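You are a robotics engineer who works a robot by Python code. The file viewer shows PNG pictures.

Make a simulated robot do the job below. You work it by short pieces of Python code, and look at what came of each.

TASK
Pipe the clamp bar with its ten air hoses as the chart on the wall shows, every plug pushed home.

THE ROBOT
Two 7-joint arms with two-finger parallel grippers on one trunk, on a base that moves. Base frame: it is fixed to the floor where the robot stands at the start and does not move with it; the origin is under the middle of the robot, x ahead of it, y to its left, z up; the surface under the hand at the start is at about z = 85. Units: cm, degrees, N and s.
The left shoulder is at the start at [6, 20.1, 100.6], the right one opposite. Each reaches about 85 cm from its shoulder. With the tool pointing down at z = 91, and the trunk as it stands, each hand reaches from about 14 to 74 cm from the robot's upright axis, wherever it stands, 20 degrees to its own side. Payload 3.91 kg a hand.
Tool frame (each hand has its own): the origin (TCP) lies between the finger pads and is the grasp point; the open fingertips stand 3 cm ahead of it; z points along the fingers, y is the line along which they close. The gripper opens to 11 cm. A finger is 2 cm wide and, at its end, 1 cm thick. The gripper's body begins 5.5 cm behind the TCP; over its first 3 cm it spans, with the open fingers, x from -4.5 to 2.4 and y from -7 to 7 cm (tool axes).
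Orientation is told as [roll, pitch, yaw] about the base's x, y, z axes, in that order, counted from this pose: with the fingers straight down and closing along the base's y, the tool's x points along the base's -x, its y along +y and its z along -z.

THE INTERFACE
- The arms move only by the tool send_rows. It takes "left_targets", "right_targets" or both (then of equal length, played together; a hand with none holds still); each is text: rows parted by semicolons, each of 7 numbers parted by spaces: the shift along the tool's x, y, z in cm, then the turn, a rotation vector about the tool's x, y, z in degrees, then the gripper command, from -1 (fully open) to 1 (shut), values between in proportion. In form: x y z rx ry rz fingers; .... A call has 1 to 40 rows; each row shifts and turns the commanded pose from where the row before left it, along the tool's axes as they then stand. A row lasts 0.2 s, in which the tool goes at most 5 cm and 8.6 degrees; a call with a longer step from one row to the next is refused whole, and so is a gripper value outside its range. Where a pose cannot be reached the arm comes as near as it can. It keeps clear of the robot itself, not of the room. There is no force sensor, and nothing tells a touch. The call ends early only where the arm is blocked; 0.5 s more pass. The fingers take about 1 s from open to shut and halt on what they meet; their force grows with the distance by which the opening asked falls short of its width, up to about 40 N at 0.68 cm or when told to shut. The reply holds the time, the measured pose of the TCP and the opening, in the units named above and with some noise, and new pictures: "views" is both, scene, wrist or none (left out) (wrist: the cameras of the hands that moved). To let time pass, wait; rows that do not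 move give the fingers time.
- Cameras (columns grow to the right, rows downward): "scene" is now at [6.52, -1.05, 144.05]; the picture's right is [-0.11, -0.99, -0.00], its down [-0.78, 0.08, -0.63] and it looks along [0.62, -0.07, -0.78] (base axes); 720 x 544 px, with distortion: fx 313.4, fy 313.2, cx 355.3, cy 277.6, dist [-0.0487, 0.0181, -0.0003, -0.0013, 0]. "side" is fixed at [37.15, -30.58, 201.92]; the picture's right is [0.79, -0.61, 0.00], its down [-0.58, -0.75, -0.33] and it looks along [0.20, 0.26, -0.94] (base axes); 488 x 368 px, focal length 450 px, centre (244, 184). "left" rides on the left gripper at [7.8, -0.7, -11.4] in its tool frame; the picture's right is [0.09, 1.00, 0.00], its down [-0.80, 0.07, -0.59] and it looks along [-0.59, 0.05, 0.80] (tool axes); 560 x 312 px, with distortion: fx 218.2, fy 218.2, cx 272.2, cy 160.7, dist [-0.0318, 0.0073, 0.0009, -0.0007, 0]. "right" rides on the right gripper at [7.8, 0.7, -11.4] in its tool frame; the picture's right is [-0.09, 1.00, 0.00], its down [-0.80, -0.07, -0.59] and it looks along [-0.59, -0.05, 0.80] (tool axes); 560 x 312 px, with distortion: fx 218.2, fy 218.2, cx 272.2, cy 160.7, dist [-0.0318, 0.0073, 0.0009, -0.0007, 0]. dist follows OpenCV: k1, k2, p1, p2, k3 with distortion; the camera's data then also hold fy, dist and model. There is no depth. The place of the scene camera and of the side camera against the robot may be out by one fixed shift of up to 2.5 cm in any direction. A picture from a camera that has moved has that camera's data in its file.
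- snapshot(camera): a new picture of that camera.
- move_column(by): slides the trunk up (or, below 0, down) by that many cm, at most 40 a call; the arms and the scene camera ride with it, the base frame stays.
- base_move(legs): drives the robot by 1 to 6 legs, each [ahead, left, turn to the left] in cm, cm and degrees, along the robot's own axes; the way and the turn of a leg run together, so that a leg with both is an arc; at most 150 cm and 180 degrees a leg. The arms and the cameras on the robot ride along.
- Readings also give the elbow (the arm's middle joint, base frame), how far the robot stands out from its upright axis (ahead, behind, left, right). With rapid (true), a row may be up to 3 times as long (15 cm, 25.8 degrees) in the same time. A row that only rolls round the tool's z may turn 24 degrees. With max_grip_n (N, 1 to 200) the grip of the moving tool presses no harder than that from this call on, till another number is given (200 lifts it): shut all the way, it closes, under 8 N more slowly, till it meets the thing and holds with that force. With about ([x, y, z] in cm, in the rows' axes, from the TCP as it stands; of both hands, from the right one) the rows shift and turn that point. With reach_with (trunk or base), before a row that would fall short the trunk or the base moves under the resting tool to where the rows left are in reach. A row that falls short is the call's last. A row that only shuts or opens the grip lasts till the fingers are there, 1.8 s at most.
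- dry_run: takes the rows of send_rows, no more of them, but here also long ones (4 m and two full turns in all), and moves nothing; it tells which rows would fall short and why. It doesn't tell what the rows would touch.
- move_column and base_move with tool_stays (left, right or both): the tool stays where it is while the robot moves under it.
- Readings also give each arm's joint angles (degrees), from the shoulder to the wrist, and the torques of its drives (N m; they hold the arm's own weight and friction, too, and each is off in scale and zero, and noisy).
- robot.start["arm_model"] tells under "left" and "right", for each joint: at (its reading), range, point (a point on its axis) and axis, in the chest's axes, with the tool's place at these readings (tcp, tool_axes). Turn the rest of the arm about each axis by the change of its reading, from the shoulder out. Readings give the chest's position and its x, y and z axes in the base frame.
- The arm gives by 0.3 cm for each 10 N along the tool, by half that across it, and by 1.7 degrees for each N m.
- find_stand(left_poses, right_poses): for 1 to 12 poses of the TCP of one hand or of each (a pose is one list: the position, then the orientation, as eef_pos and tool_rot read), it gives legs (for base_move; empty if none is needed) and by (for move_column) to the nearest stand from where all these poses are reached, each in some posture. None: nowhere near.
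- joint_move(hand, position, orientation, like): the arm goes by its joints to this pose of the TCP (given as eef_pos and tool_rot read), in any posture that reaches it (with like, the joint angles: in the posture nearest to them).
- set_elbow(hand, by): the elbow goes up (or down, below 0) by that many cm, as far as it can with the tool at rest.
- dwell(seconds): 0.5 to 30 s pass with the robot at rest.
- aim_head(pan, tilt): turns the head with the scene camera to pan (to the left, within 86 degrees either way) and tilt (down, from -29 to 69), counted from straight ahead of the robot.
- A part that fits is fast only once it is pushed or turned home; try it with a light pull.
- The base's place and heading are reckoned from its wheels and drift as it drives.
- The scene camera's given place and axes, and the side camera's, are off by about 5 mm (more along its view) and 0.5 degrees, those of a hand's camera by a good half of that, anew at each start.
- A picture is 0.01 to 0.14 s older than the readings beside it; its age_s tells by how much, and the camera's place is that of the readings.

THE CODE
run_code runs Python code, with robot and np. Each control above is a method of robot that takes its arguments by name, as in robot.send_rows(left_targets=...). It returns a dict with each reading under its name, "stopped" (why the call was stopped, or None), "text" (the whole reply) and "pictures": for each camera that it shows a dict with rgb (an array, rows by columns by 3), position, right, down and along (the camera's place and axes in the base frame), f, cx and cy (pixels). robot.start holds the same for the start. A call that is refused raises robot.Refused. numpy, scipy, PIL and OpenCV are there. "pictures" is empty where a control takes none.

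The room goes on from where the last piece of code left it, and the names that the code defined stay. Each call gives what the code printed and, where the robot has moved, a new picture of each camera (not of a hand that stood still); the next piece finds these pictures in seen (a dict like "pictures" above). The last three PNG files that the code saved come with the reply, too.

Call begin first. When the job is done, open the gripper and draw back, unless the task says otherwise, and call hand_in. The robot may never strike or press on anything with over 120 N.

Request:
begin()

```text
The code runs in /workdir/runs/start0.
clock: 0.0
left_eef_pos: [42.6, 12.68, 114.16]
left_tool_rot: [0.1, 0.0, -0.1]
left_opening: 11.0
left_joint angles: [-28.7, 17.1, -2.3, 78.1, -17.3, 93.8, 26.7]
left_joint torques: [-3.66, -7.91, 2.66, -5.77, -0.12, 0.01, 0.07]
left_elbow: [14.63, 26.54, 132.8]
right_eef_pos: [38.95, -21.59, 110.68]
right_tool_rot: [0.0, 0.0, -0.1]
right_opening: 11.01
right_joint angles: [-3.0, 5.5, 13.8, 92.7, -20.5, 88.1, 18.6]
right_joint torques: [-2.44, -6.4, 2.21, -6.03, 0.05, -0.08, -0.04]
right_elbow: [9.32, -31.36, 132.26]
trunk travel left (down, up): [-45.0, 14.0]
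robot x, y, heading: [-0.01, 0.28, -0.0]
stands out: [47.7, 28.7, 34.1, 38.7]
chest position: [0.26, 0.01, 100.59]
chest axes: [[1.0, 0.0, -0.0014], [0.0, 1.0, 0.0002], [0.0014, -0.0002, 1.0]]
head pan, tilt: [-6.2, 51.2]
at 0 s; pictures: scene, right, left, side
```

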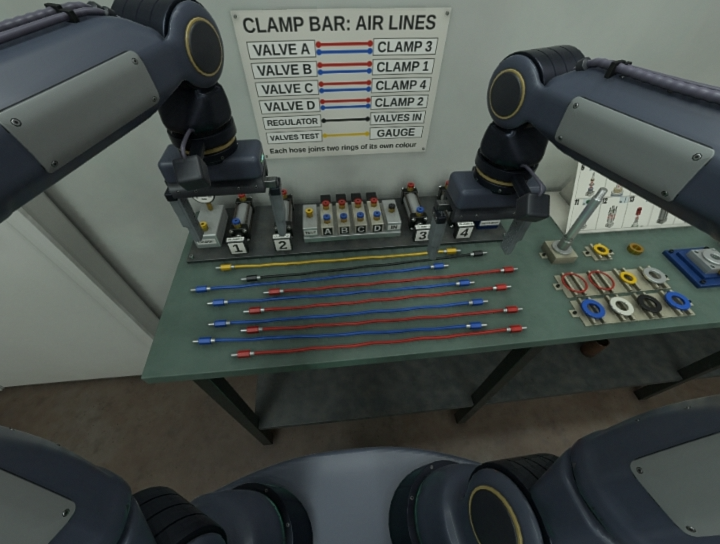

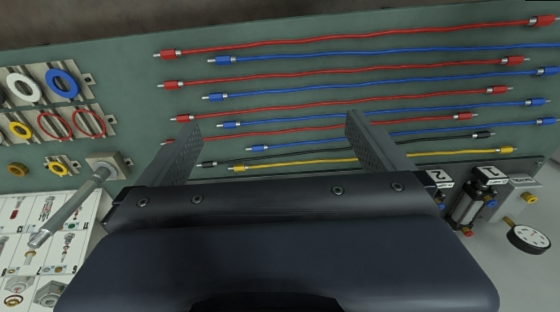

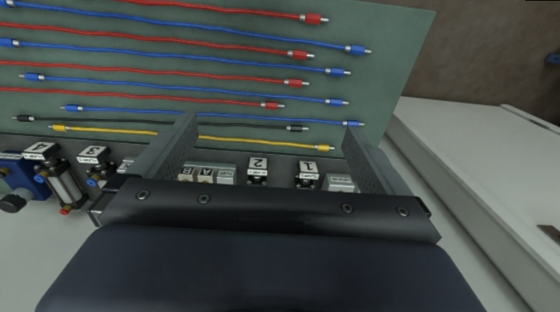

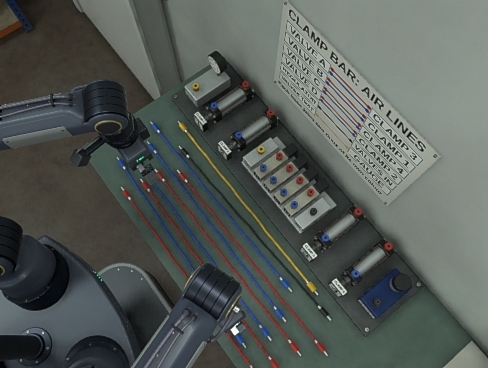

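```python
import cv2, os, json
from PIL import Image
st=robot.start
print(st.keys())
for k,v in st.items():
    if k not in('pictures','text'): print(k,v)
for k,p in st['pictures'].items():
    print(k,{a:(b if a!='rgb' else b.shape) for a,b in p.items()})
def save(img,name,box=None,s=1):
    if box is not None:
        x0,y0,x1,y1=box; img=img[y0:y1,x0:x1]
    if s!=1: img=cv2.resize(img,None,fx=s,fy=s,interpolation=cv2.INTER_CUBIC)
    Image.fromarray(img).save(name)
save(st['pictures']['scene']['rgb'],'a.png',(160,0,560,380),3)
save(st['pictures']['side']['rgb'],'b.png',(100,0,488,368),3)
```

```text
dict_keys(['stopped', 'text', 'clock', 'left_eef_pos', 'left_tool_rot', 'left_opening', 'left_joint angles', 'left_joint torques', 'left_elbow', 'right_eef_pos', 'right_tool_rot', 'right_opening', 'right_joint angles', 'right_joint torques', 'right_elbow', 'trunk travel left (down, up)', 'robot x, y, heading', 'stands out', 'chest position', 'chest axes', 'head pan, tilt', 'pictures', 'arm_model'])
stopped None
clock 0.0
left_eef_pos [42.6, 12.68, 114.16]
left_tool_rot [0.1, 0.0, -0.1]
left_opening 11.0
left_joint angles [-28.7, 17.1, -2.3, 78.1, -17.3, 93.8, 26.7]
left_joint torques [-3.66, -7.91, 2.66, -5.77, -0.12, 0.01, 0.07]
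left_elbow [14.63, 26.54, 132.8]
right_eef_pos [38.95, -21.59, 110.68]
right_tool_rot [0.0, 0.0, -0.1]
right_opening 11.01
right_joint angles [-3.0, 5.5, 13.8, 92.7, -20.5, 88.1, 18.6]
right_joint torques [-2.44, -6.4, 2.21, -6.03, 0.05, -0.08, -0.04]
right_elbow [9.32, -31.36, 132.26]
trunk travel left (down, up) [-45.0, 14.0]
robot x, y, heading [-0.01, 0.28, -0.0]
stands out [47.7, 28.7, 34.1, 38.7]
chest position [0.26, 0.01, 100.59]
chest axes [[1.0, 0.0, -0.0014], [0.0, 1.0, 0.0002], [0.0014, -0.0002, 1.0]]
head pan, tilt [-6.2, 51.2]
arm_model {'left': {'at': [-28.74, 17.14, -2.27, 78.05, -17.25, 93.83, 26.72], 'range': [[-129.0, 129.0], [-84.0, 118.0], [-147.0, 147.0], [2.0, 152.0], [-164.0, 164.0], [-115.0, 115.0], [-172.0, 172.0]], 'point': [[5.88, 14.64, -15.09], [5.86, 20.16, 0.03], [8.46, 22.14, 9.62], [14.54, 26.75, 32.02], [23.44, 22.27, 32.71], [42.35, 12.75, 34.17], [42.36, 12.75, 27.17]], 'axis': [[-0.0013, 0.3431, 0.9393], [0.4813, 0.8236, -0.3002], [-0.2571, -0.1948, -0.9466], [0.4477, 0.844, -0.2953], [-0.8911, 0.4486, -0.069], [0.4496, 0.8932, 0.0006], [-0.0023, 0.0004, 1.0]], 'slides': [False, False, False, False, False, False, False], 'tcp': [42.39, 12.74, 13.67], 'tool_axes': [[-1.0, -0.0001, -0.0023], [-0.0001, 1.0, -0.0004], [0.0023, -0.0004, -1.0]]}, 'right': {'at': [-2.96, 5.51, 13.82, 92.7, -20.51, 88.07, 18.63], 'range': [[-129.0, 129.0], [-84.0, 118.0], [-147.0, 147.0], [2.0, 152.0], [-164.0, 164.0], [-115.0, 115.0], [-172.0, 172.0]], 'point': [[5.88, -14.6, -15.08], [5.86, -20.12, 0.04], [6.81, -23.53, 9.54], [9.05, -31.49, 31.7], [18.51, -28.31, 31.39], [38.61, -21.55, 30.72], [38.63, -21.56, 23.72]], 'axis': [[0.0013, 0.3427, -0.9395], [-0.0521, 0.9382, 0.3421], [0.0945, -0.3365, 0.937], [-0.2881, 0.8917, 0.3492], [0.9474, 0.3184, -0.0315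], [-0.3186, 0.9479, -0.001], [0.0023, -0.0002, -1.0]], 'slides': [False, False, False, False, False, False, False], 'tcp': [38.66, -21.56, 10.22], 'tool_axes': [[-1.0, 0.0009, -0.0023], [0.0009, 1.0, -0.0002], [0.0023, -0.0002, -1.0]]}}
scene {'position': array([  6.52,  -1.05, 144.05]), 'right': array([-1.088e-01, -9.941e-01, -1.000e-04]), 'down': array([-0.7757,  0.0849, -0.6254]), 'along': array([ 0.6217, -0.068 , -0.7803]), 'f': 313.4, 'cx': 355.3, 'cy': 277.6, 'fy': 313.2, 'dist': array([-0.0487,  0.0181, -0.0003, -0.0013,  0.    ]), 'model': 'radial', 'age_s': 0.102, 'rgb': (544, 720, 3)}
right {'position': array([ 31.21, -20.81, 122.09]), 'right': array([8.88e-02, 9.96e-01, 4.00e-04]), 'down': array([ 0.8011, -0.0717,  0.5942]), 'along': array([ 0.5918, -0.0525, -0.8043]), 'f': 218.2, 'cx': 272.2, 'cy': 160.7, 'fy': 218.2, 'dist': array([-0.0318,  0.0073,  0.0009, -0.0007,  0.    ]), 'model': 'radial', 'age_s': 0.13, 'rgb': (312, 560, 3)}
left {'position': array([ 35.02,  11.97, 125.55]), 'right': array([-8.660e-02,  9.962e-01,  4.000e-04]), 'down': array([0.8019, 0.0696, 0.5933]), 'along': array([ 0.5911,  0.0518, -0.8049]), 'f': 218.2, 'cx': 272.2, 'cy': 160.7, 'fy': 218.2, 'dist': array([-0.0318,  0.0073,  0.0009, -0.0007,  0.    ]), 'model': 'radial', 'age_s': 0.114, 'rgb': (312, 560, 3)}
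side {'position': array([ 37.15, -30.58, 201.92]), 'right': array([ 0.7925, -0.6099,  0.    ]), 'down': array([-0.576 , -0.7485, -0.3284]), 'along': array([ 0.2003,  0.2603, -0.9445]), 'f': 449.7, 'cx': 244.0, 'cy': 184.0, 'age_s': 0.109, 'rgb': (368, 488, 3)}
at 0 s; pictures: a.png, b.png
```

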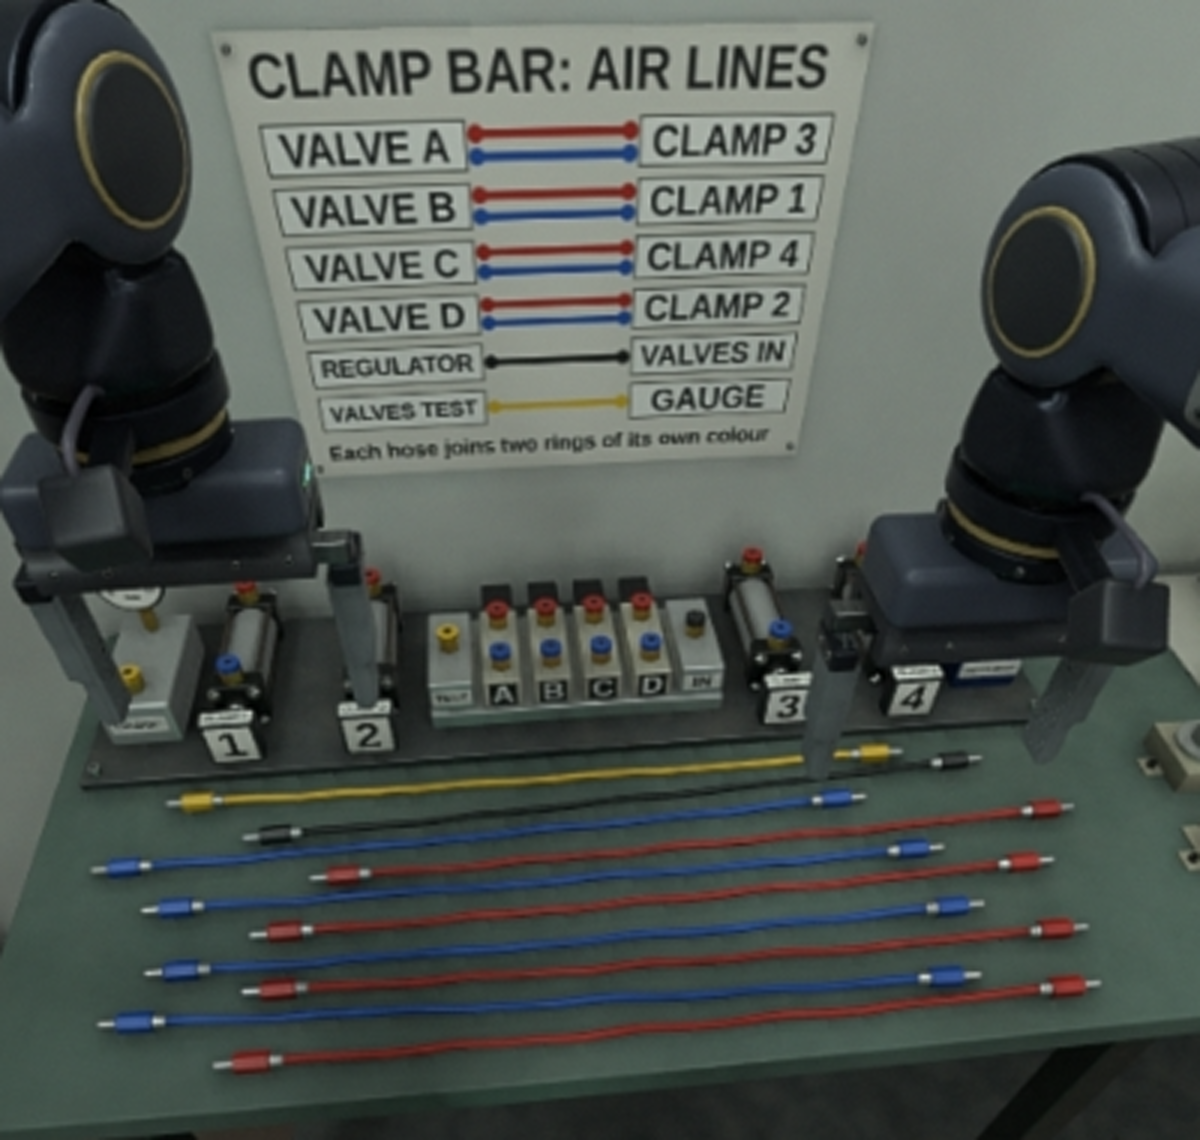

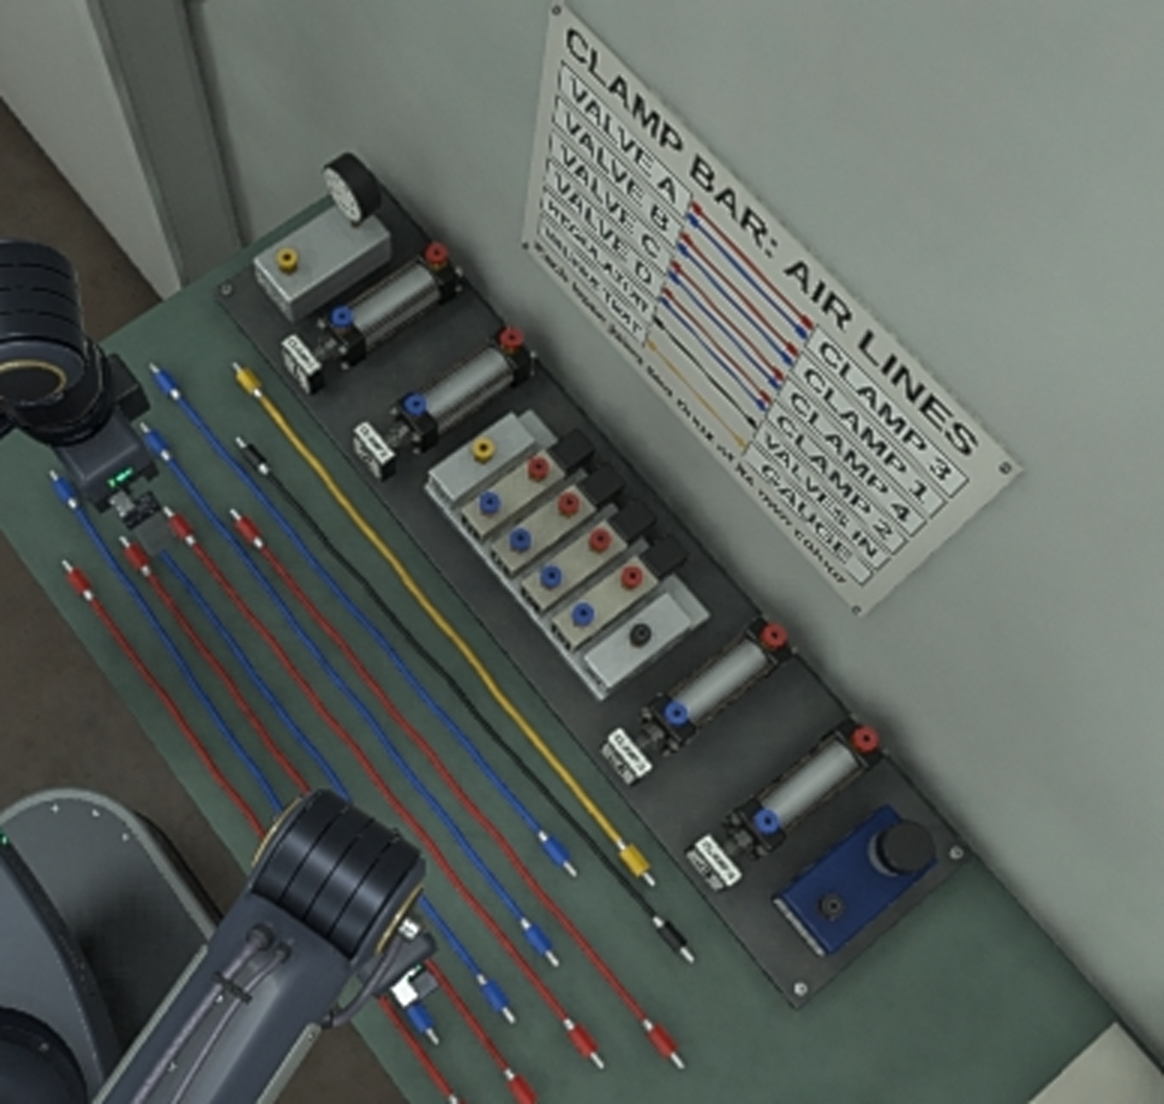

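```python
lib = r'''
import numpy as np, cv2, time, pickle
from PIL import Image
from scipy.spatial.transform import Rotation as Rot
np.set_printoptions(precision=2,suppress=True,linewidth=160)
R0=np.diag([-1.,1,-1])
def rpy2R(r): return Rot.from_euler('xyz',r,degrees=True).as_matrix()@R0
def R2rpy(R): return Rot.from_matrix(R@R0.T).as_euler('xyz',degrees=True)
def rv(v): return Rot.from_rotvec(np.radians(v)).as_matrix()
def unit(v): v=np.array(v,float); return v/np.linalg.norm(v)
def camR(c):
    M=np.array([c['right'],c['down'],c['along']],float)
    u,_,vt=np.linalg.svd(M); return u@vt
def camK(c): return np.array([[c['f'],0,c['cx']],[0,c.get('fy',c['f']),c['cy']],[0,0,1.]])
def camD(c): return np.array(c.get('dist',np.zeros(5)),float)
def proj(c,P):
    P=np.array(P,float); one=P.ndim==1; P=P.reshape(-1,3)
    q=(P-c['position'])@camR(c).T
    x=q[:,0]/q[:,2]; y=q[:,1]/q[:,2]; k1,k2,p1,p2,k3=camD(c); r2=x*x+y*y
    s=1+k1*r2+k2*r2*r2+k3*r2**3
    xd=x*s+2*p1*x*y+p2*(r2+2*x*x); yd=y*s+p1*(r2+2*y*y)+2*p2*x*y
    uv=np.c_[c['f']*xd+c['cx'],c.get('fy',c['f'])*yd+c['cy']]
    return uv[0] if one else uv
def ray(c,uv):
    p=cv2.undistortPointsIter(np.array(uv,float).reshape(-1,1,2),camK(c),camD(c),None,None,(3,50,1e-9)).reshape(-1,2)
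    d=np.c_[p,np.ones(len(p))]@camR(c); d/=np.linalg.norm(d,axis=1)[:,None]
    return d[0] if np.ndim(uv)==1 else d
def onz(c,uv,z):
    d=ray(c,uv); o=np.array(c['position'])
    t=(z-o[2])/d[...,2]
    return o+d*np.array(t)[...,None]
def tri(obs):
    A=np.zeros((3,3)); b=np.zeros(3)
    for c,uv in obs:
        d=ray(c,uv); M=np.eye(3)-np.outer(d,d); A+=M; b+=M@c['position']
    P=np.linalg.solve(A,b)
    return P,[np.round(proj(c,P)-uv,1) for c,uv in obs]
def crop(img,box=None,s=1):
    if box is not None:
        x0,y0,x1,y1=[int(v) for v in box]; img=img[max(y0,0):y1,max(x0,0):x1]
    if s!=1: img=cv2.resize(img,None,fx=s,fy=s,interpolation=cv2.INTER_CUBIC)
    return np.ascontiguousarray(img)
def save(img,name,box=None,s=1):
    Image.fromarray(crop(img,box,s)).save(name)
'''
open('lib1.py','w').write(lib); exec(lib)
P=st['pictures']
sc=P['scene']; sd=P['side']
def s1(x,y): return (160+(x+.5)/3-.5,(y+.5)/3-.5)
def s2(x,y): return (100+(x+.5)/3-.5,(y+.5)/3-.5)
for n,a,b in [('test',(448,632),(483,448)),('Ar',(497,607),(538,466)),('Ab',(500,651),(489,502)),('Dr',(641,601),(632,576)),('Db',(650,641),(583,613)),('in',(696,616),(640,633)),('3r',(752,555),(775,634)),('3b',(781,629),(677,712)),('1b',(229,663),(342,315)),('gauge',(128,672),(288,258)),('yelL',(198,802),(247,379)),('yelR',(875,752),(635,860)),('redL',(250,1061),(77,579))]:
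    print(n,tri([(sc,s1(*a)),(sd,s2(*b))]))
```

```text
test (array([69.36,  3.95, 93.79]), [array([-1.1, -0.4]), array([0.4, 1. ])])
Ar (array([72.05, -0.29, 93.91]), [array([-0.9, -0.4]), array([0.3, 0.9])])
Ab (array([66.69, -0.24, 93.59]), [array([-1. , -0.4]), array([0.3, 0.9])])
Dr (array([ 72.17, -12.77,  93.4 ]), [array([-0.7, -0.3]), array([0.2, 0.7])])
Db (array([ 66.8 , -12.74,  93.39]), [array([-0.7, -0.3]), array([0.2, 0.7])])
in (array([ 69.37, -17.04,  93.63]), [array([-0.8, -0.3]), array([0.2, 0.9])])
3r (array([ 78.41, -23.97,  93.02]), [array([-0.9, -0.4]), array([0.2, 1.1])])
3b (array([ 67.49, -23.99,  93.2 ]), [array([-1. , -0.4]), array([0.2, 1.1])])
1b (array([67.34, 21.76, 93.96]), [array([-1.7, -0.5]), array([0.8, 1.3])])
gauge (array([66.9 , 29.55, 94.14]), [array([-1.3, -0.3]), array([0.6, 0.9])])
yelL (array([58.  , 24.74, 87.88]), [array([-1.6, -0.4]), array([0.7, 1.2])])
yelR (array([ 58.2 , -30.9 ,  87.04]), [array([-0.7, -0.4]), array([0. , 0.8])])
redL (array([34.74, 17.75, 88.42]), [array([-1.1, -0.3]), array([0.4, 0.7])])
at 0 s; pictures: none, as the robot has not moved
```

```python
lib = r'''
class S: pass
S.last=robot.start; S.grip={'left':-1.,'right':-1.}; S.log=[]
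def upd(r):
    S.last=r
    if r.get('stopped'): print('STOPPED:',r['stopped'])
    return r
def pose(h,r=None):
    r=r or S.last
    return np.array(r[h+'_eef_pos'],float),rpy2R(r[h+'_tool_rot'])
def g_of(w): return 1-2*w/11.
def interp(p0,Ra,p1,Rb,step=4.,ang=7.5,n=None):
    w=Rot.from_matrix(Rb@Ra.T).as_rotvec()
    if n is None: n=max(1,int(np.ceil(max(np.linalg.norm(p1-p0)/step,np.degrees(np.linalg.norm(w))/ang))))
    return [(p0+(p1-p0)*k/n,Rot.from_rotvec(w*k/n).as_matrix()@Ra) for k in range(1,n+1)]
def rows_of(p0,Ra,path,g):
    out=[]
    for i,(p,R) in enumerate(path):
        d=Ra.T@(p-p0); w=np.degrees(Rot.from_matrix(Ra.T@R).as_rotvec())
        out.append(list(d)+list(w)+[g[i] if np.ndim(g) else g]); p0,Ra=p,R
    return out
def txt(rows): return '; '.join(' '.join('%.4f'%v for v in r) for r in rows)
def show(r=None):
    r=r or S.last
    for h in('left','right'):
        print(h,r[h+'_eef_pos'],r[h+'_tool_rot'],'open',r[h+'_opening'],'q',r[h+'_joint angles'])
    print('t',r['clock'],'chest',r['chest position'])
'''
open('lib2.py','w').write(lib); exec(lib)
pl,Rl=pose('left'); pr,Rr=pose('right')
tl=(np.array([46,20,104.]),rpy2R([0,0,0])); tr=(np.array([46,-30,104.]),rpy2R([0,0,0]))
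L=rows_of(pl,Rl,interp(pl,Rl,*tl,n=6),-1); Rr_=rows_of(pr,Rr,interp(pr,Rr,*tr,n=6),-1)
print(robot.dry_run(left_targets=txt(L),right_targets=txt(Rr_))['text'])
r=upd(robot.send_rows(left_targets=txt(L),right_targets=txt(Rr_))); print(r['text'])
```

```text
every row is in reach
clock: 2.5
left_eef_pos: [45.86, 20.04, 104.13]
left_tool_rot: [0.1, 0.1, -0.1]
left_opening: 11.0
left_joint angles: [-17.2, 18.8, -7.0, 88.9, -17.9, 76.9, 15.3]
left_joint torques: [-4.57, -9.22, 2.82, -5.4, -0.16, 0.09, 0.09]
left_elbow: [16.25, 28.16, 131.86]
right_eef_pos: [45.95, -30.13, 104.13]
right_tool_rot: [0.0, 0.1, 0.0]
right_opening: 11.01
right_joint angles: [6.8, 15.9, 7.0, 86.0, -22.4, 79.0, 4.4]
right_joint torques: [-3.57, -9.65, 2.66, -5.91, 0.06, -0.09, -0.02]
right_elbow: [14.92, -32.45, 130.93]
left joints allow a turn about the tool's z of: [200.0, -220.0]
right joints allow a turn about the tool's z of: [170.0, -180.0]
trunk travel left (down, up): [-45.0, 14.0]
robot x, y, heading: [-0.01, 0.28, -0.0]
stands out: [50.5, 28.7, 34.7, 38.7]
chest position: [0.3, 0.01, 100.59]
chest axes: [[1.0, 0.0, -0.0018], [0.0, 1.0, 0.0002], [0.0018, -0.0002, 1.0]]
head pan, tilt: [-6.2, 51.2]
at 2 s; pictures: scene, right, left, side
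```

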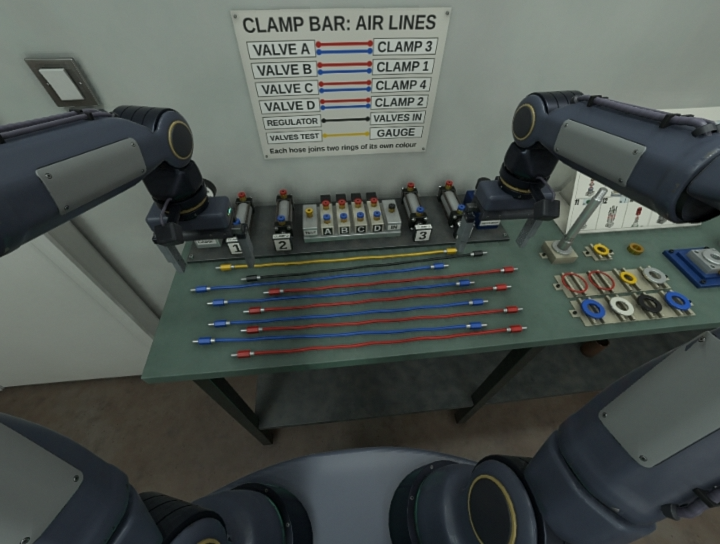

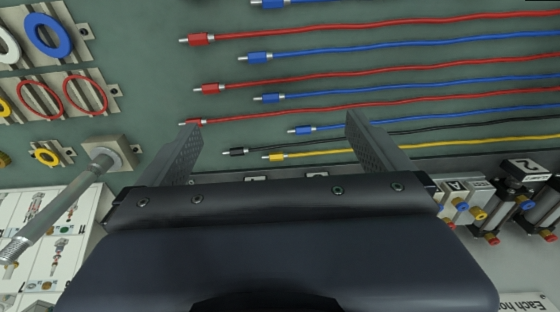

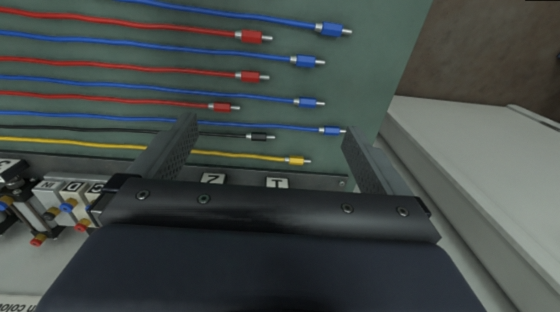

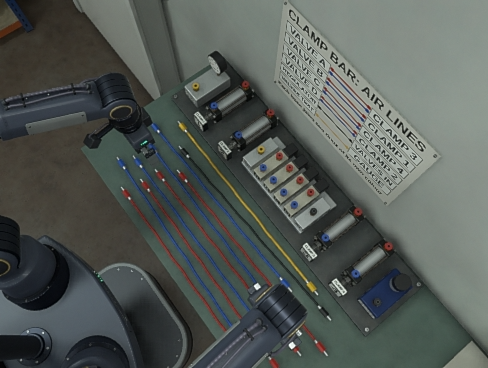

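```python
for i in range(5):
    r=robot.snapshot(camera='left'); 
    print({k:v for k,v in r.items() if k in('left_eef_pos','left_tool_rot','right_eef_pos','right_tool_rot','clock')}, r['pictures']['left']['position'],r['pictures']['left']['along'])
print(r['text'])
for i in range(4):
    r=upd(robot.send_rows(left_targets='0 0 0 0 0 0 -1',right_targets='0 0 0 0 0 0 -1')); show()
save(seen['left']['rgb'],'a.png',(190,10,370,180),6)
save(seen['right']['rgb'],'b.png',(160,10,340,180),6)
```

```text
{} [ 38.07  19.39 115.48] [ 0.59  0.05 -0.81]
{} [ 38.07  19.39 115.48] [ 0.59  0.05 -0.81]
{} [ 38.07  19.39 115.48] [ 0.59  0.05 -0.81]
{} [ 38.07  19.39 115.48] [ 0.59  0.05 -0.81]
{} [ 38.07  19.39 115.48] [ 0.59  0.05 -0.81]
taken
left [45.9, 20.02, 104.16] [0.1, 0.1, -0.1] open 11.0 q [-17.2, 18.9, -7.0, 88.8, -17.9, 76.9, 15.3]
right [45.95, -30.13, 104.12] [0.0, 0.1, 0.0] open 11.01 q [6.9, 15.9, 7.0, 86.0, -22.4, 79.0, 4.4]
t 2.9 chest [0.3, 0.01, 100.59]
left [45.9, 20.02, 104.16] [0.1, 0.1, -0.1] open 11.0 q [-17.2, 18.9, -7.0, 88.8, -17.9, 76.9, 15.3]
right [45.95, -30.13, 104.11] [0.0, 0.1, -0.1] open 11.01 q [6.9, 15.9, 7.0, 86.0, -22.4, 79.0, 4.4]
t 3.1 chest [0.3, 0.01, 100.59]
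left [45.9, 20.02, 104.16] [0.1, 0.1, -0.1] open 11.0 q [-17.2, 18.9, -7.0, 88.8, -17.9, 76.9, 15.3]
right [45.95, -30.13, 104.11] [0.0, 0.1, -0.1] open 11.01 q [6.9, 15.9, 7.0, 86.0, -22.4, 79.0, 4.4]
t 3.4 chest [0.3, 0.01, 100.59]
left [45.9, 20.02, 104.16] [0.1, 0.1, -0.1] open 11.0 q [-17.2, 18.9, -7.0, 88.8, -17.9, 76.9, 15.3]
right [45.95, -30.14, 104.11] [0.0, 0.1, -0.1] open 11.01 q [6.9, 15.9, 7.0, 86.0, -22.4, 79.0, 4.4]
t 3.7 chest [0.3, 0.01, 100.59]
at 4 s; pictures: scene, side, a.png, b.png
```

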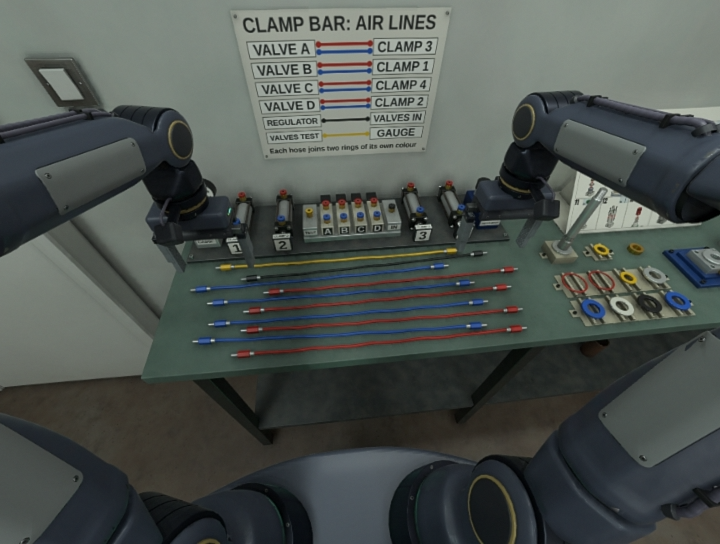

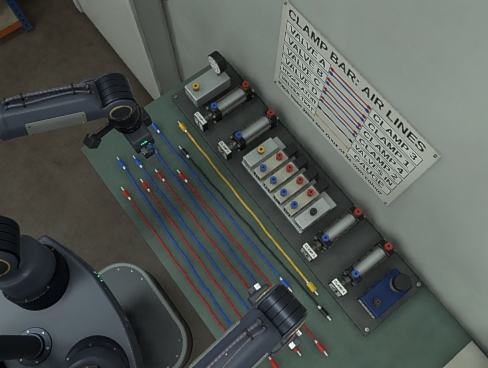

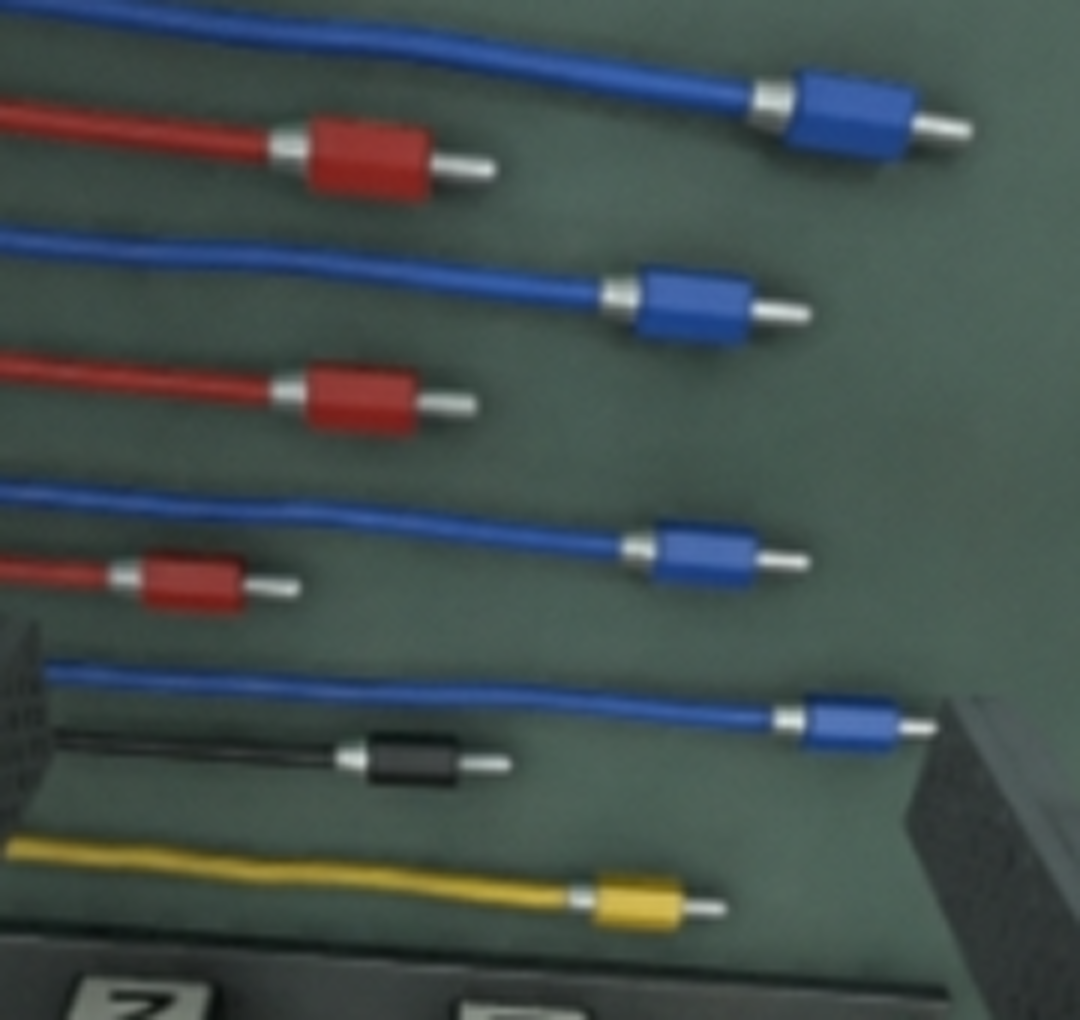

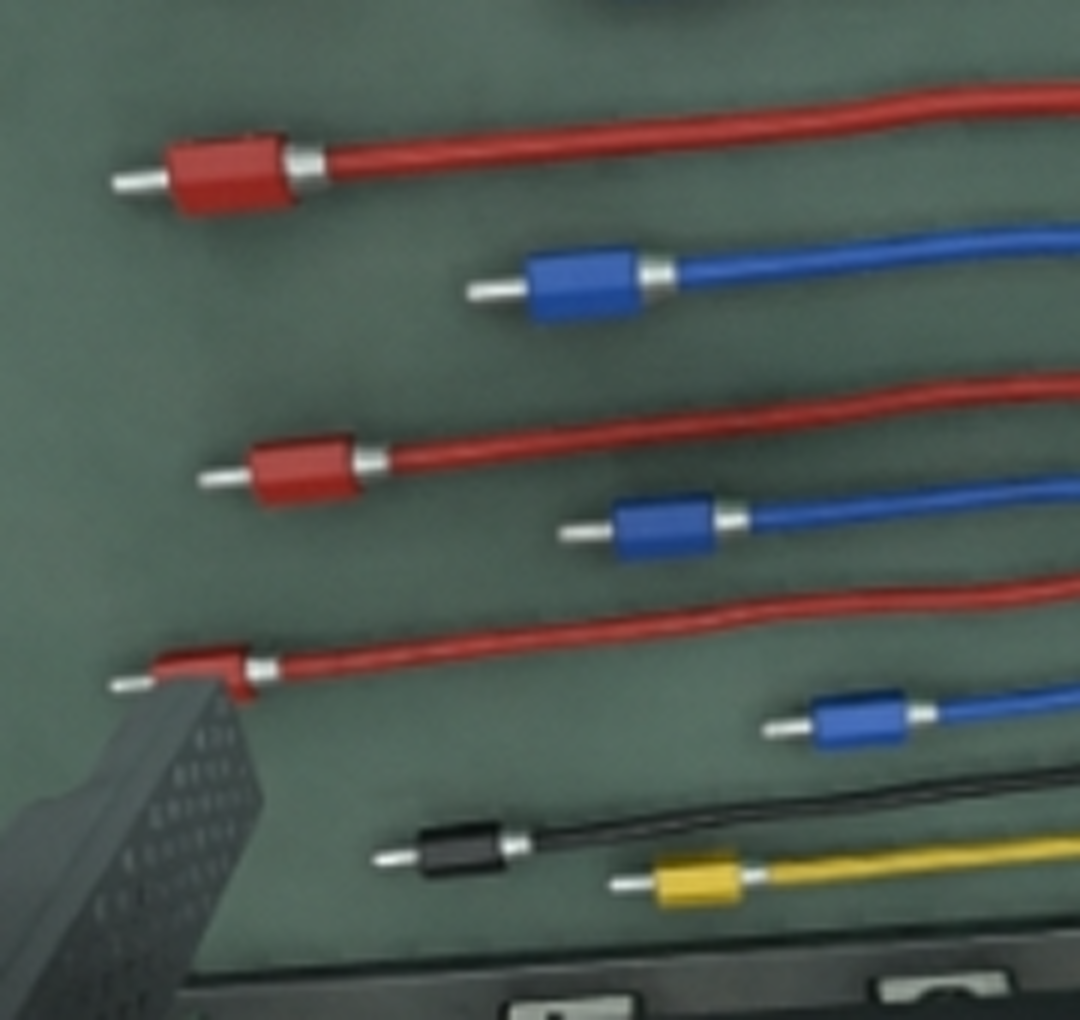

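```python
lib = r'''
from scipy.optimize import least_squares
AM=robot.start['arm_model']
def fk(h,q,chest=None,joints=False):
    m=AM[h]; R=np.eye(3); t=np.zeros(3); pts=[]
    for i in range(7):
        a=unit(m['axis'][i]); p=np.array(m['point'][i])
        pts.append(R@p+t)
        Ri=Rot.from_rotvec(a*np.radians(q[i]-m['at'][i])).as_matrix()
        t=R@(p-Ri@p)+t; R=R@Ri
    c=np.array(chest if chest is not None else S.last['chest position'])
    P=R@np.array(m['tcp'])+t+c; T=R@np.array(m['tool_axes']).T
    if joints: return P,T,np.array(pts)+c
    return P,T
def ik(h,p,R,q0,chest=None,w=0.003):
    lo,hi=np.array(AM[h]['range']).T; q0=np.clip(np.array(q0,float),lo+1,hi-1)
    def f(q):
        P,T=fk(h,q,chest)
        return np.r_[P-p,np.degrees(Rot.from_matrix(T@R.T).as_rotvec())*.5,w*(q-q0)]
    s=least_squares(f,q0,bounds=(lo,hi))
    return s.x,np.abs(s.fun[:6]).max()
def frame(z,x):
    z=unit(z); x=np.array(x,float); x=unit(x-z*(x@z)); return np.c_[x,np.cross(z,x),z]
def Rpick(a,th=45):
    a=unit([a[0],a[1],0]); t=np.radians(th); up=np.array([0,0,1.])
    return frame(np.cos(t)*a-np.sin(t)*up,np.sin(t)*a+np.cos(t)*up)
def Rins(yaw=0,th=45): return rpy2R([0,-th,yaw])
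S.cmd={'left':tl,'right':tr}
def send(paths,grips=None,views=None,**kw):
    # paths: {hand:[(p,R),...]} of commanded poses
    n=max(len(v) for v in paths.values()); grips=grips or {}
    out=None
    for h in paths:
        paths[h]=list(paths[h])+[paths[h][-1]]*(n-len(paths[h]))
    for i in range(0,n,40):
        a={}
        for h in paths:
            g=grips.get(h,S.grip[h]); gg=g[i:i+40] if np.ndim(g) else g
            a[h+'_targets']=txt(rows_of(*S.cmd[h],paths[h][i:i+40],gg))
        if views and i+40>=n: a['views']=views
        out=upd(robot.send_rows(**a,**kw))
        for h in paths:
            S.cmd[h]=paths[h][i:i+40][-1]; g=grips.get(h,S.grip[h]); S.grip[h]=g[i:i+40][-1] if np.ndim(g) else g
        bad=out.get('stopped') or 'short' in out['text']
        if bad:
            print(out['text']); raise RuntimeError('move did not finish')
    return out
def err(h):
    p,R=pose(h); c,C=S.cmd[h]
    return np.r_[p-c,np.degrees(Rot.from_matrix(R@C.T).as_rotvec())]
def plan(left=None,right=None,step=4.,ang=7.5):
    T={h:(np.array(t[0],float),t[1] if t[1] is not None else S.cmd[h][1]) for h,t in(('left',left),('right',right)) if t is not None}
    n=max(len(interp(*S.cmd[h],*T[h],step,ang)) for h in T)
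    return {h:interp(*S.cmd[h],*T[h],n=n) for h in T}
def dry(paths):
    return robot.dry_run(**{h+'_targets':txt(rows_of(*S.cmd[h],paths[h][:40],S.grip[h])) for h in paths})['text']
def go(left=None,right=None,step=4.,ang=7.5,views=None,grips=None,check=True,hold=0):
    P=plan(left,right,step,ang)
    if check:
        t=dry(P)
        if not t.startswith('every row is in reach'): print(t); raise RuntimeError('dry run')
    for h in P: P[h]+=[P[h][-1]]*hold
    return send(P,grips,views)
def snap(cam,n=1):
    cs=[robot.snapshot(camera=cam)['pictures'][cam] for i in range(n)]
    c=dict(cs[-1]); c['rgb']=np.mean([k['rgb'] for k in cs],0).round().astype(np.uint8)
    c['name']=cam
    if cam in('left','right'): c['tool']=pose(cam)
    return c
'''
open('lib3.py','w').write(lib); exec(lib)
for h in('left','right'): print(fk(h,S.last[h+'_joint angles'])[0],S.last[h+'_eef_pos'])
for dx in(0,8):
  print('base fwd',dx)
  ch=np.array([0.3+dx,0,100.6])
  for h,s,pk,ins in(('left',1,[(35,17,87.5),(52,28,87.5),(57,22,87.5)],[(65,29.5,94),(76,22,94),(70,-8,94),(67,-17,94)]),('right',-1,[(35,-40,87.5),(52,-42,87.5),(57,-29,87.5)],[(65,-46,94),(76,-37,94),(70,-4,94),(67,4,94)])):
    q0=S.last[h+'_joint angles']
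    for p in pk:
        q,e=ik(h,np.array(p),Rpick([0,s,0]),q0,ch); print(h,'pick',p,q.round(),round(e,2),fk(h,q,ch,True)[2][3])
    for p in ins:
        q,e=ik(h,np.array(p),Rins(),q0,ch); print(h,'ins',p,q.round(),round(e,2),fk(h,q,ch,True)[2][3])
```

```text
[ 45.89  20.08 104.22] [45.9, 20.02, 104.16]
[ 45.89 -30.   104.4 ] [45.95, -30.14, 104.11]
base fwd 0
left pick (35, 17, 87.5) [-30.  43.   1. 117. -54.  76. -17.] 0.0 [ 26.2   17.78 127.74]
left pick (52, 28, 87.5) [-16.  50. -11.  89. -61.  71. -46.] 0.0 [ 30.88  21.15 123.65]
left pick (57, 22, 87.5) [-19.  59. -10.  73. -55.  79. -50.] 0.0 [ 33.52  17.   120.22]
left ins (65, 29.5, 94) [  2.  34.  -9.  90. -25.   9.   8.] 0.0 [ 25.17  30.21 126.7 ]
left ins (76, 22, 94) [ -6.  53.  -9.  61. -24.  22.  13.] 0.0 [ 32.93  24.75 120.74]
left ins (70, -8, 94) [-41.  68. -24.  56. -31.  33.  52.] 0.0 [ 29.62   5.24 119.84]
left ins (67, -17, 94) [-47.  75. -22.  46. -33.  42.  58.] 0.0 [ 28.37   0.78 117.17]
right pick (35, -40, 87.5) [ 10.  25.   1. 126. -85.  64. -31.] 0.0 [ 20.35 -32.85 128.54]
right pick (52, -42, 87.5) [  6.  43.  -4.  89. -74.  66. -53.] 0.0 [ 29.17 -30.66 123.03]
right pick (57, -29, 87.5) [ -7.  55.  -1.  76. -66.  78. -51.] 0.0 [ 33.43 -23.65 120.28]
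right ins (65, -46, 94) [ 40.  38.  23.  74. -20.  22. -21.] 0.0 [ 22.25 -41.74 121.02]
right ins (76, -37, 94) [ 18.  53.  12.  52. -25.  29.  -7.] 0.0 [ 31.57 -35.14 117.09]
right ins (70, -4, 94) [-32.  56. -23.  72. -38.  21.  49.] 0.0 [ 29.67 -12.61 123.72]
right ins (67, 4, 94) [-40.  59. -21.  71. -46.  27.  62.] 0.0 [ 28.22  -8.6  123.5 ]
base fwd 8
left pick (35, 17, 87.5) [-34.  40.   6. 130. -50.  74.  -6.] 0.0 [ 32.11  17.6  129.15]
left pick (52, 28, 87.5) [-17.  41.  -9. 108. -64.  69. -35.] 0.0 [ 35.41  22.66 126.79]
left pick (57, 22, 87.5) [-21.  50.  -8.  93. -58.  75. -38.] 0.0 [ 38.26  18.72 124.28]
left ins (65, 29.5, 94) [ -5.  24. -18. 108. -26.   1.   9.] 0.0 [ 27.9   29.62 130.02]
left ins (76, 22, 94) [-14.  42. -19.  85. -25.  11.  19.] 0.0 [ 35.9   23.87 126.24]
left ins (70, -8, 94) [-56.  62. -36.  78. -27.  23.  59.] 0.0 [ 30.73   2.57 124.26]
left ins (67, -17, 94) [-59.  67. -29.  68. -34.  35.  69.] 0.0 [ 29.95  -0.42 122.29]
right pick (35, -40, 87.5) [ 14.  18.   1. 141. -92.  63. -23.] 0.0 [ 24.01 -33.4  130.11]
right pick (52, -42, 87.5) [  8.  34.  -2. 107. -80.  64. -43.] 0.0 [ 32.78 -32.2  126.12]
right pick (57, -29, 87.5) [ -6.  45.   2.  97. -70.  76. -39.] 0.0 [ 37.96 -25.95 123.91]
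right ins (65, -46, 94) [ 53.  28.  31.  92. -18.  16. -25.] 0.0 [ 23.79 -42.35 124.2 ]
right ins (76, -37, 94) [ 22.  39.  10.  77. -27.  18.  -3.] 0.0 [ 33.76 -36.49 122.76]
right ins (70, -4, 94) [-17.  44.   9.  92. -88.  35.  86.] 0.01 [ 36.69 -21.94 125.76]
right ins (67, 4, 94) [-28.  49.   7.  90. -85.  41.  92.] 0.01 [ 36.45 -16.44 125.77]
at 4 s; pictures: none, as the robot has not moved
```

```python
SV=[]
def rec(hs=('left','right'),n=2):
    out={}
    upd(robot.dwell(seconds=0.5))
    for h in hs:
        c=snap(h,n); SV.append(c); out[h]=c
    return out
rec()
go(left=([64,12,104],rpy2R([0,-10,0])),right=([64,-30,104],rpy2R([0,-10,0])))
o=rec(); show(); print(err('left'),err('right'))
save(o['left']['rgb'],'a.png',(0,0,560,230),2.5); save(o['right']['rgb'],'b.png',(0,0,560,230),2.5)
```

```text
left [63.94, 11.9, 103.81] [-0.1, -10.1, 0.0] open 11.0 q [-18.6, 48.4, -5.6, 47.6, -17.8, 79.5, 15.8]
right [64.19, -29.93, 104.09] [0.2, -9.8, -0.1] open 11.01 q [3.7, 43.3, 6.5, 44.5, -24.3, 82.5, 0.1]
t 6.9 chest [0.27, -0.06, 100.69]
[-0.06 -0.1  -0.19 -0.1  -0.1  -0.02] [ 0.19  0.07  0.09  0.2   0.2  -0.07]
at 7 s; pictures: scene, right, left, side, a.png, b.png
```

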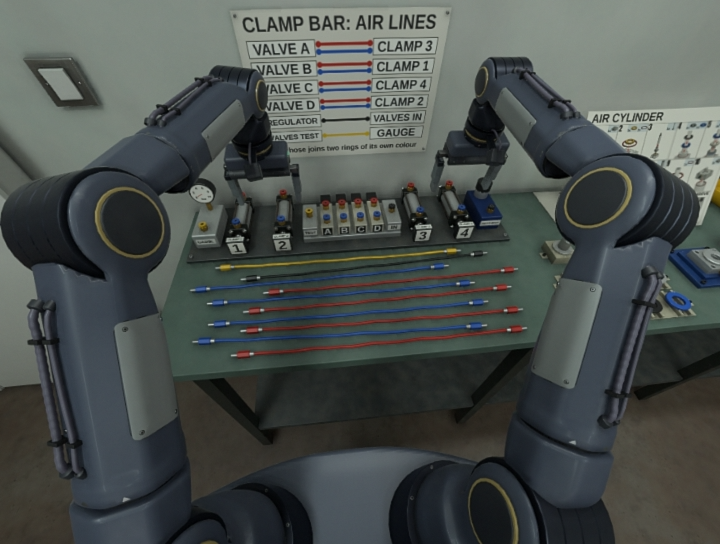

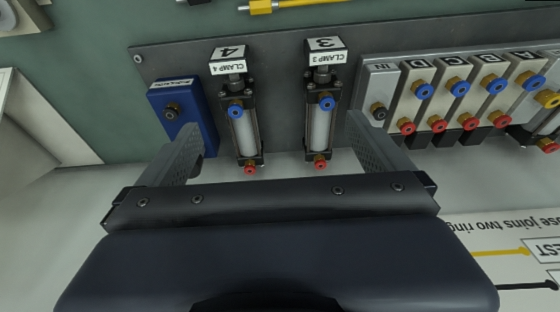

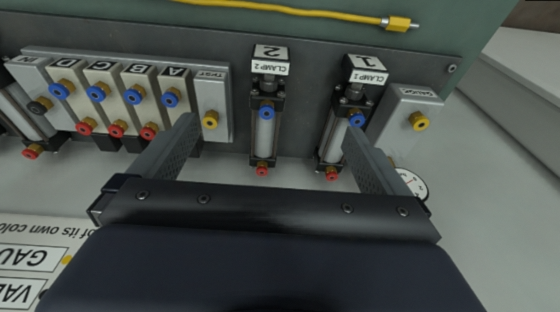

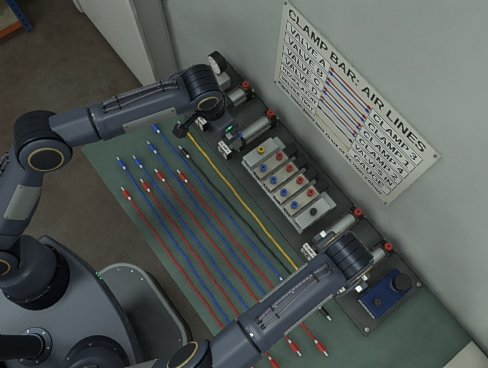

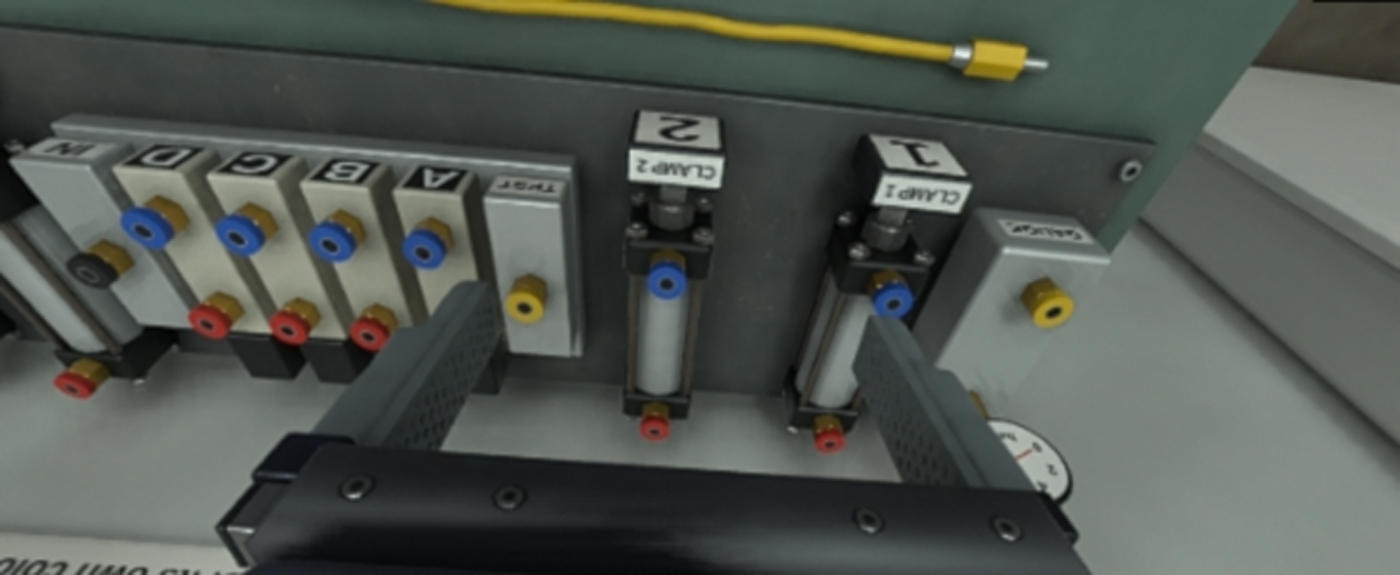

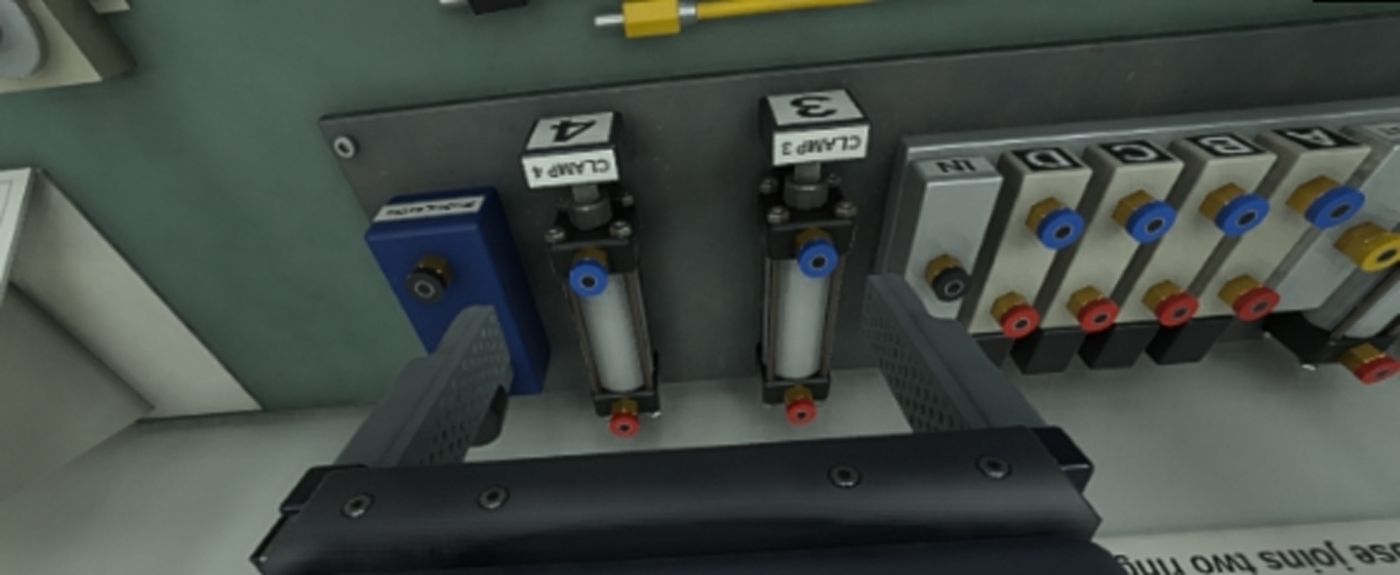

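```python
def rec(hs=('left','right'),n=2):
    out={}
    upd(robot.dwell(seconds=0.5))
    for h in hs:
        c=snap(h,n); c['cmd']=S.cmd[h]; SV.append(c); out[h]=c
    return out
views=[(([66,12,98.5],[0,-20,0]),([66,-30,98.5],[0,-20,0])),
       (([67,18,98.5],[0,-45,0]),([67,-39,98.5],[0,-45,0])),
       (([67,12,98.5],[0,-45,25]),([67,-30,98.5],[0,-45,-25])),
       (([67,12,98.5],[0,-45,-25]),([67,-30,98.5],[0,-45,25])),
       (([67,0,98.5],[0,-45,0]),([67,-42,99.5],[0,-30,0])),
       (([67,-8,98.5],[0,-30,-10]),([66,-42,101],[0,-5,0])),
       (([67,-4,98.5],[0,-5,0]),([66,-34,98.5],[0,-5,20])),
       (([67,16,99],[0,-5,0]),([67,-18,98.5],[0,-5,0])),
       (([64,24,101],[0,-15,20]),([67,-8,98.5],[0,-20,0])),
       (([64,27,99],[0,-35,0]),([67,-4,98.5],[0,-45,0])),
       (([64,20,100],[0,-20,-30]),([67,-16,98.5],[0,-45,0]))]
for a,b in views:
    go(left=(a[0],rpy2R(a[1])),right=(b[0],rpy2R(b[1])))
    o=rec(); print(err('left'),err('right'))
def mont(imgs,cols):
    while len(imgs)%cols: imgs.append(np.zeros_like(imgs[0]))
    return np.vstack([np.hstack(imgs[i:i+cols]) for i in range(0,len(imgs),cols)])
save(mont([c['rgb'][:200][::-1,::-1] for c in SV if c['name']=='left'][1:],3),'a.png')
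save(mont([c['rgb'][:200][::-1,::-1] for c in SV if c['name']=='right'][1:],3),'b.png')
```

```text
[ 0.07 -0.13 -0.03 -0.28 -0.2  -0.  ] [ 0.04  0.22  0.35  0.19 -0.   -0.03]
[ 0.09  0.08 -0.01 -0.07  0.   -0.07] [-0.1   0.09  0.11  0.21  0.1   0.01]
[ 0.08  0.2  -0.07 -0.04  0.09  0.1 ] [-0.09 -0.12  0.    0.06 -0.03 -0.03]
[-0.01  0.   -0.02  0.09 -0.15  0.24] [-0.11  0.07  0.13  0.17 -0.03 -0.06]
[ 0.16  0.1   0.05 -0.14  0.2   0.06] [-0.23 -0.14 -0.01  0.09  0.    0.15]
[ 0.17 -0.11  0.15 -0.26  0.04  0.35] [ 0.07 -0.11  0.03  0.1  -1.3   0.11]
left hand would fall short: row 4 (row 4: joint 4 at its end (1 is at the shoulder); short by 0.7 cm and 5.0 degrees; the last pose is in reach with the trunk moved by 10.0 cm; with reach_with the robot looks for a place from which the rows are in reach)
Traceback (most recent call last):
  File "code7", line 20, in <module>
    go(left=(a[0],rpy2R(a[1])),right=(b[0],rpy2R(b[1])))
    ~~^^^^^^^^^^^^^^^^^^^^^^^^^^^^^^^^^^^^^^^^^^^^^^^^^^
RuntimeError: dry run
at 19 s; pictures: scene, right, left, side
```

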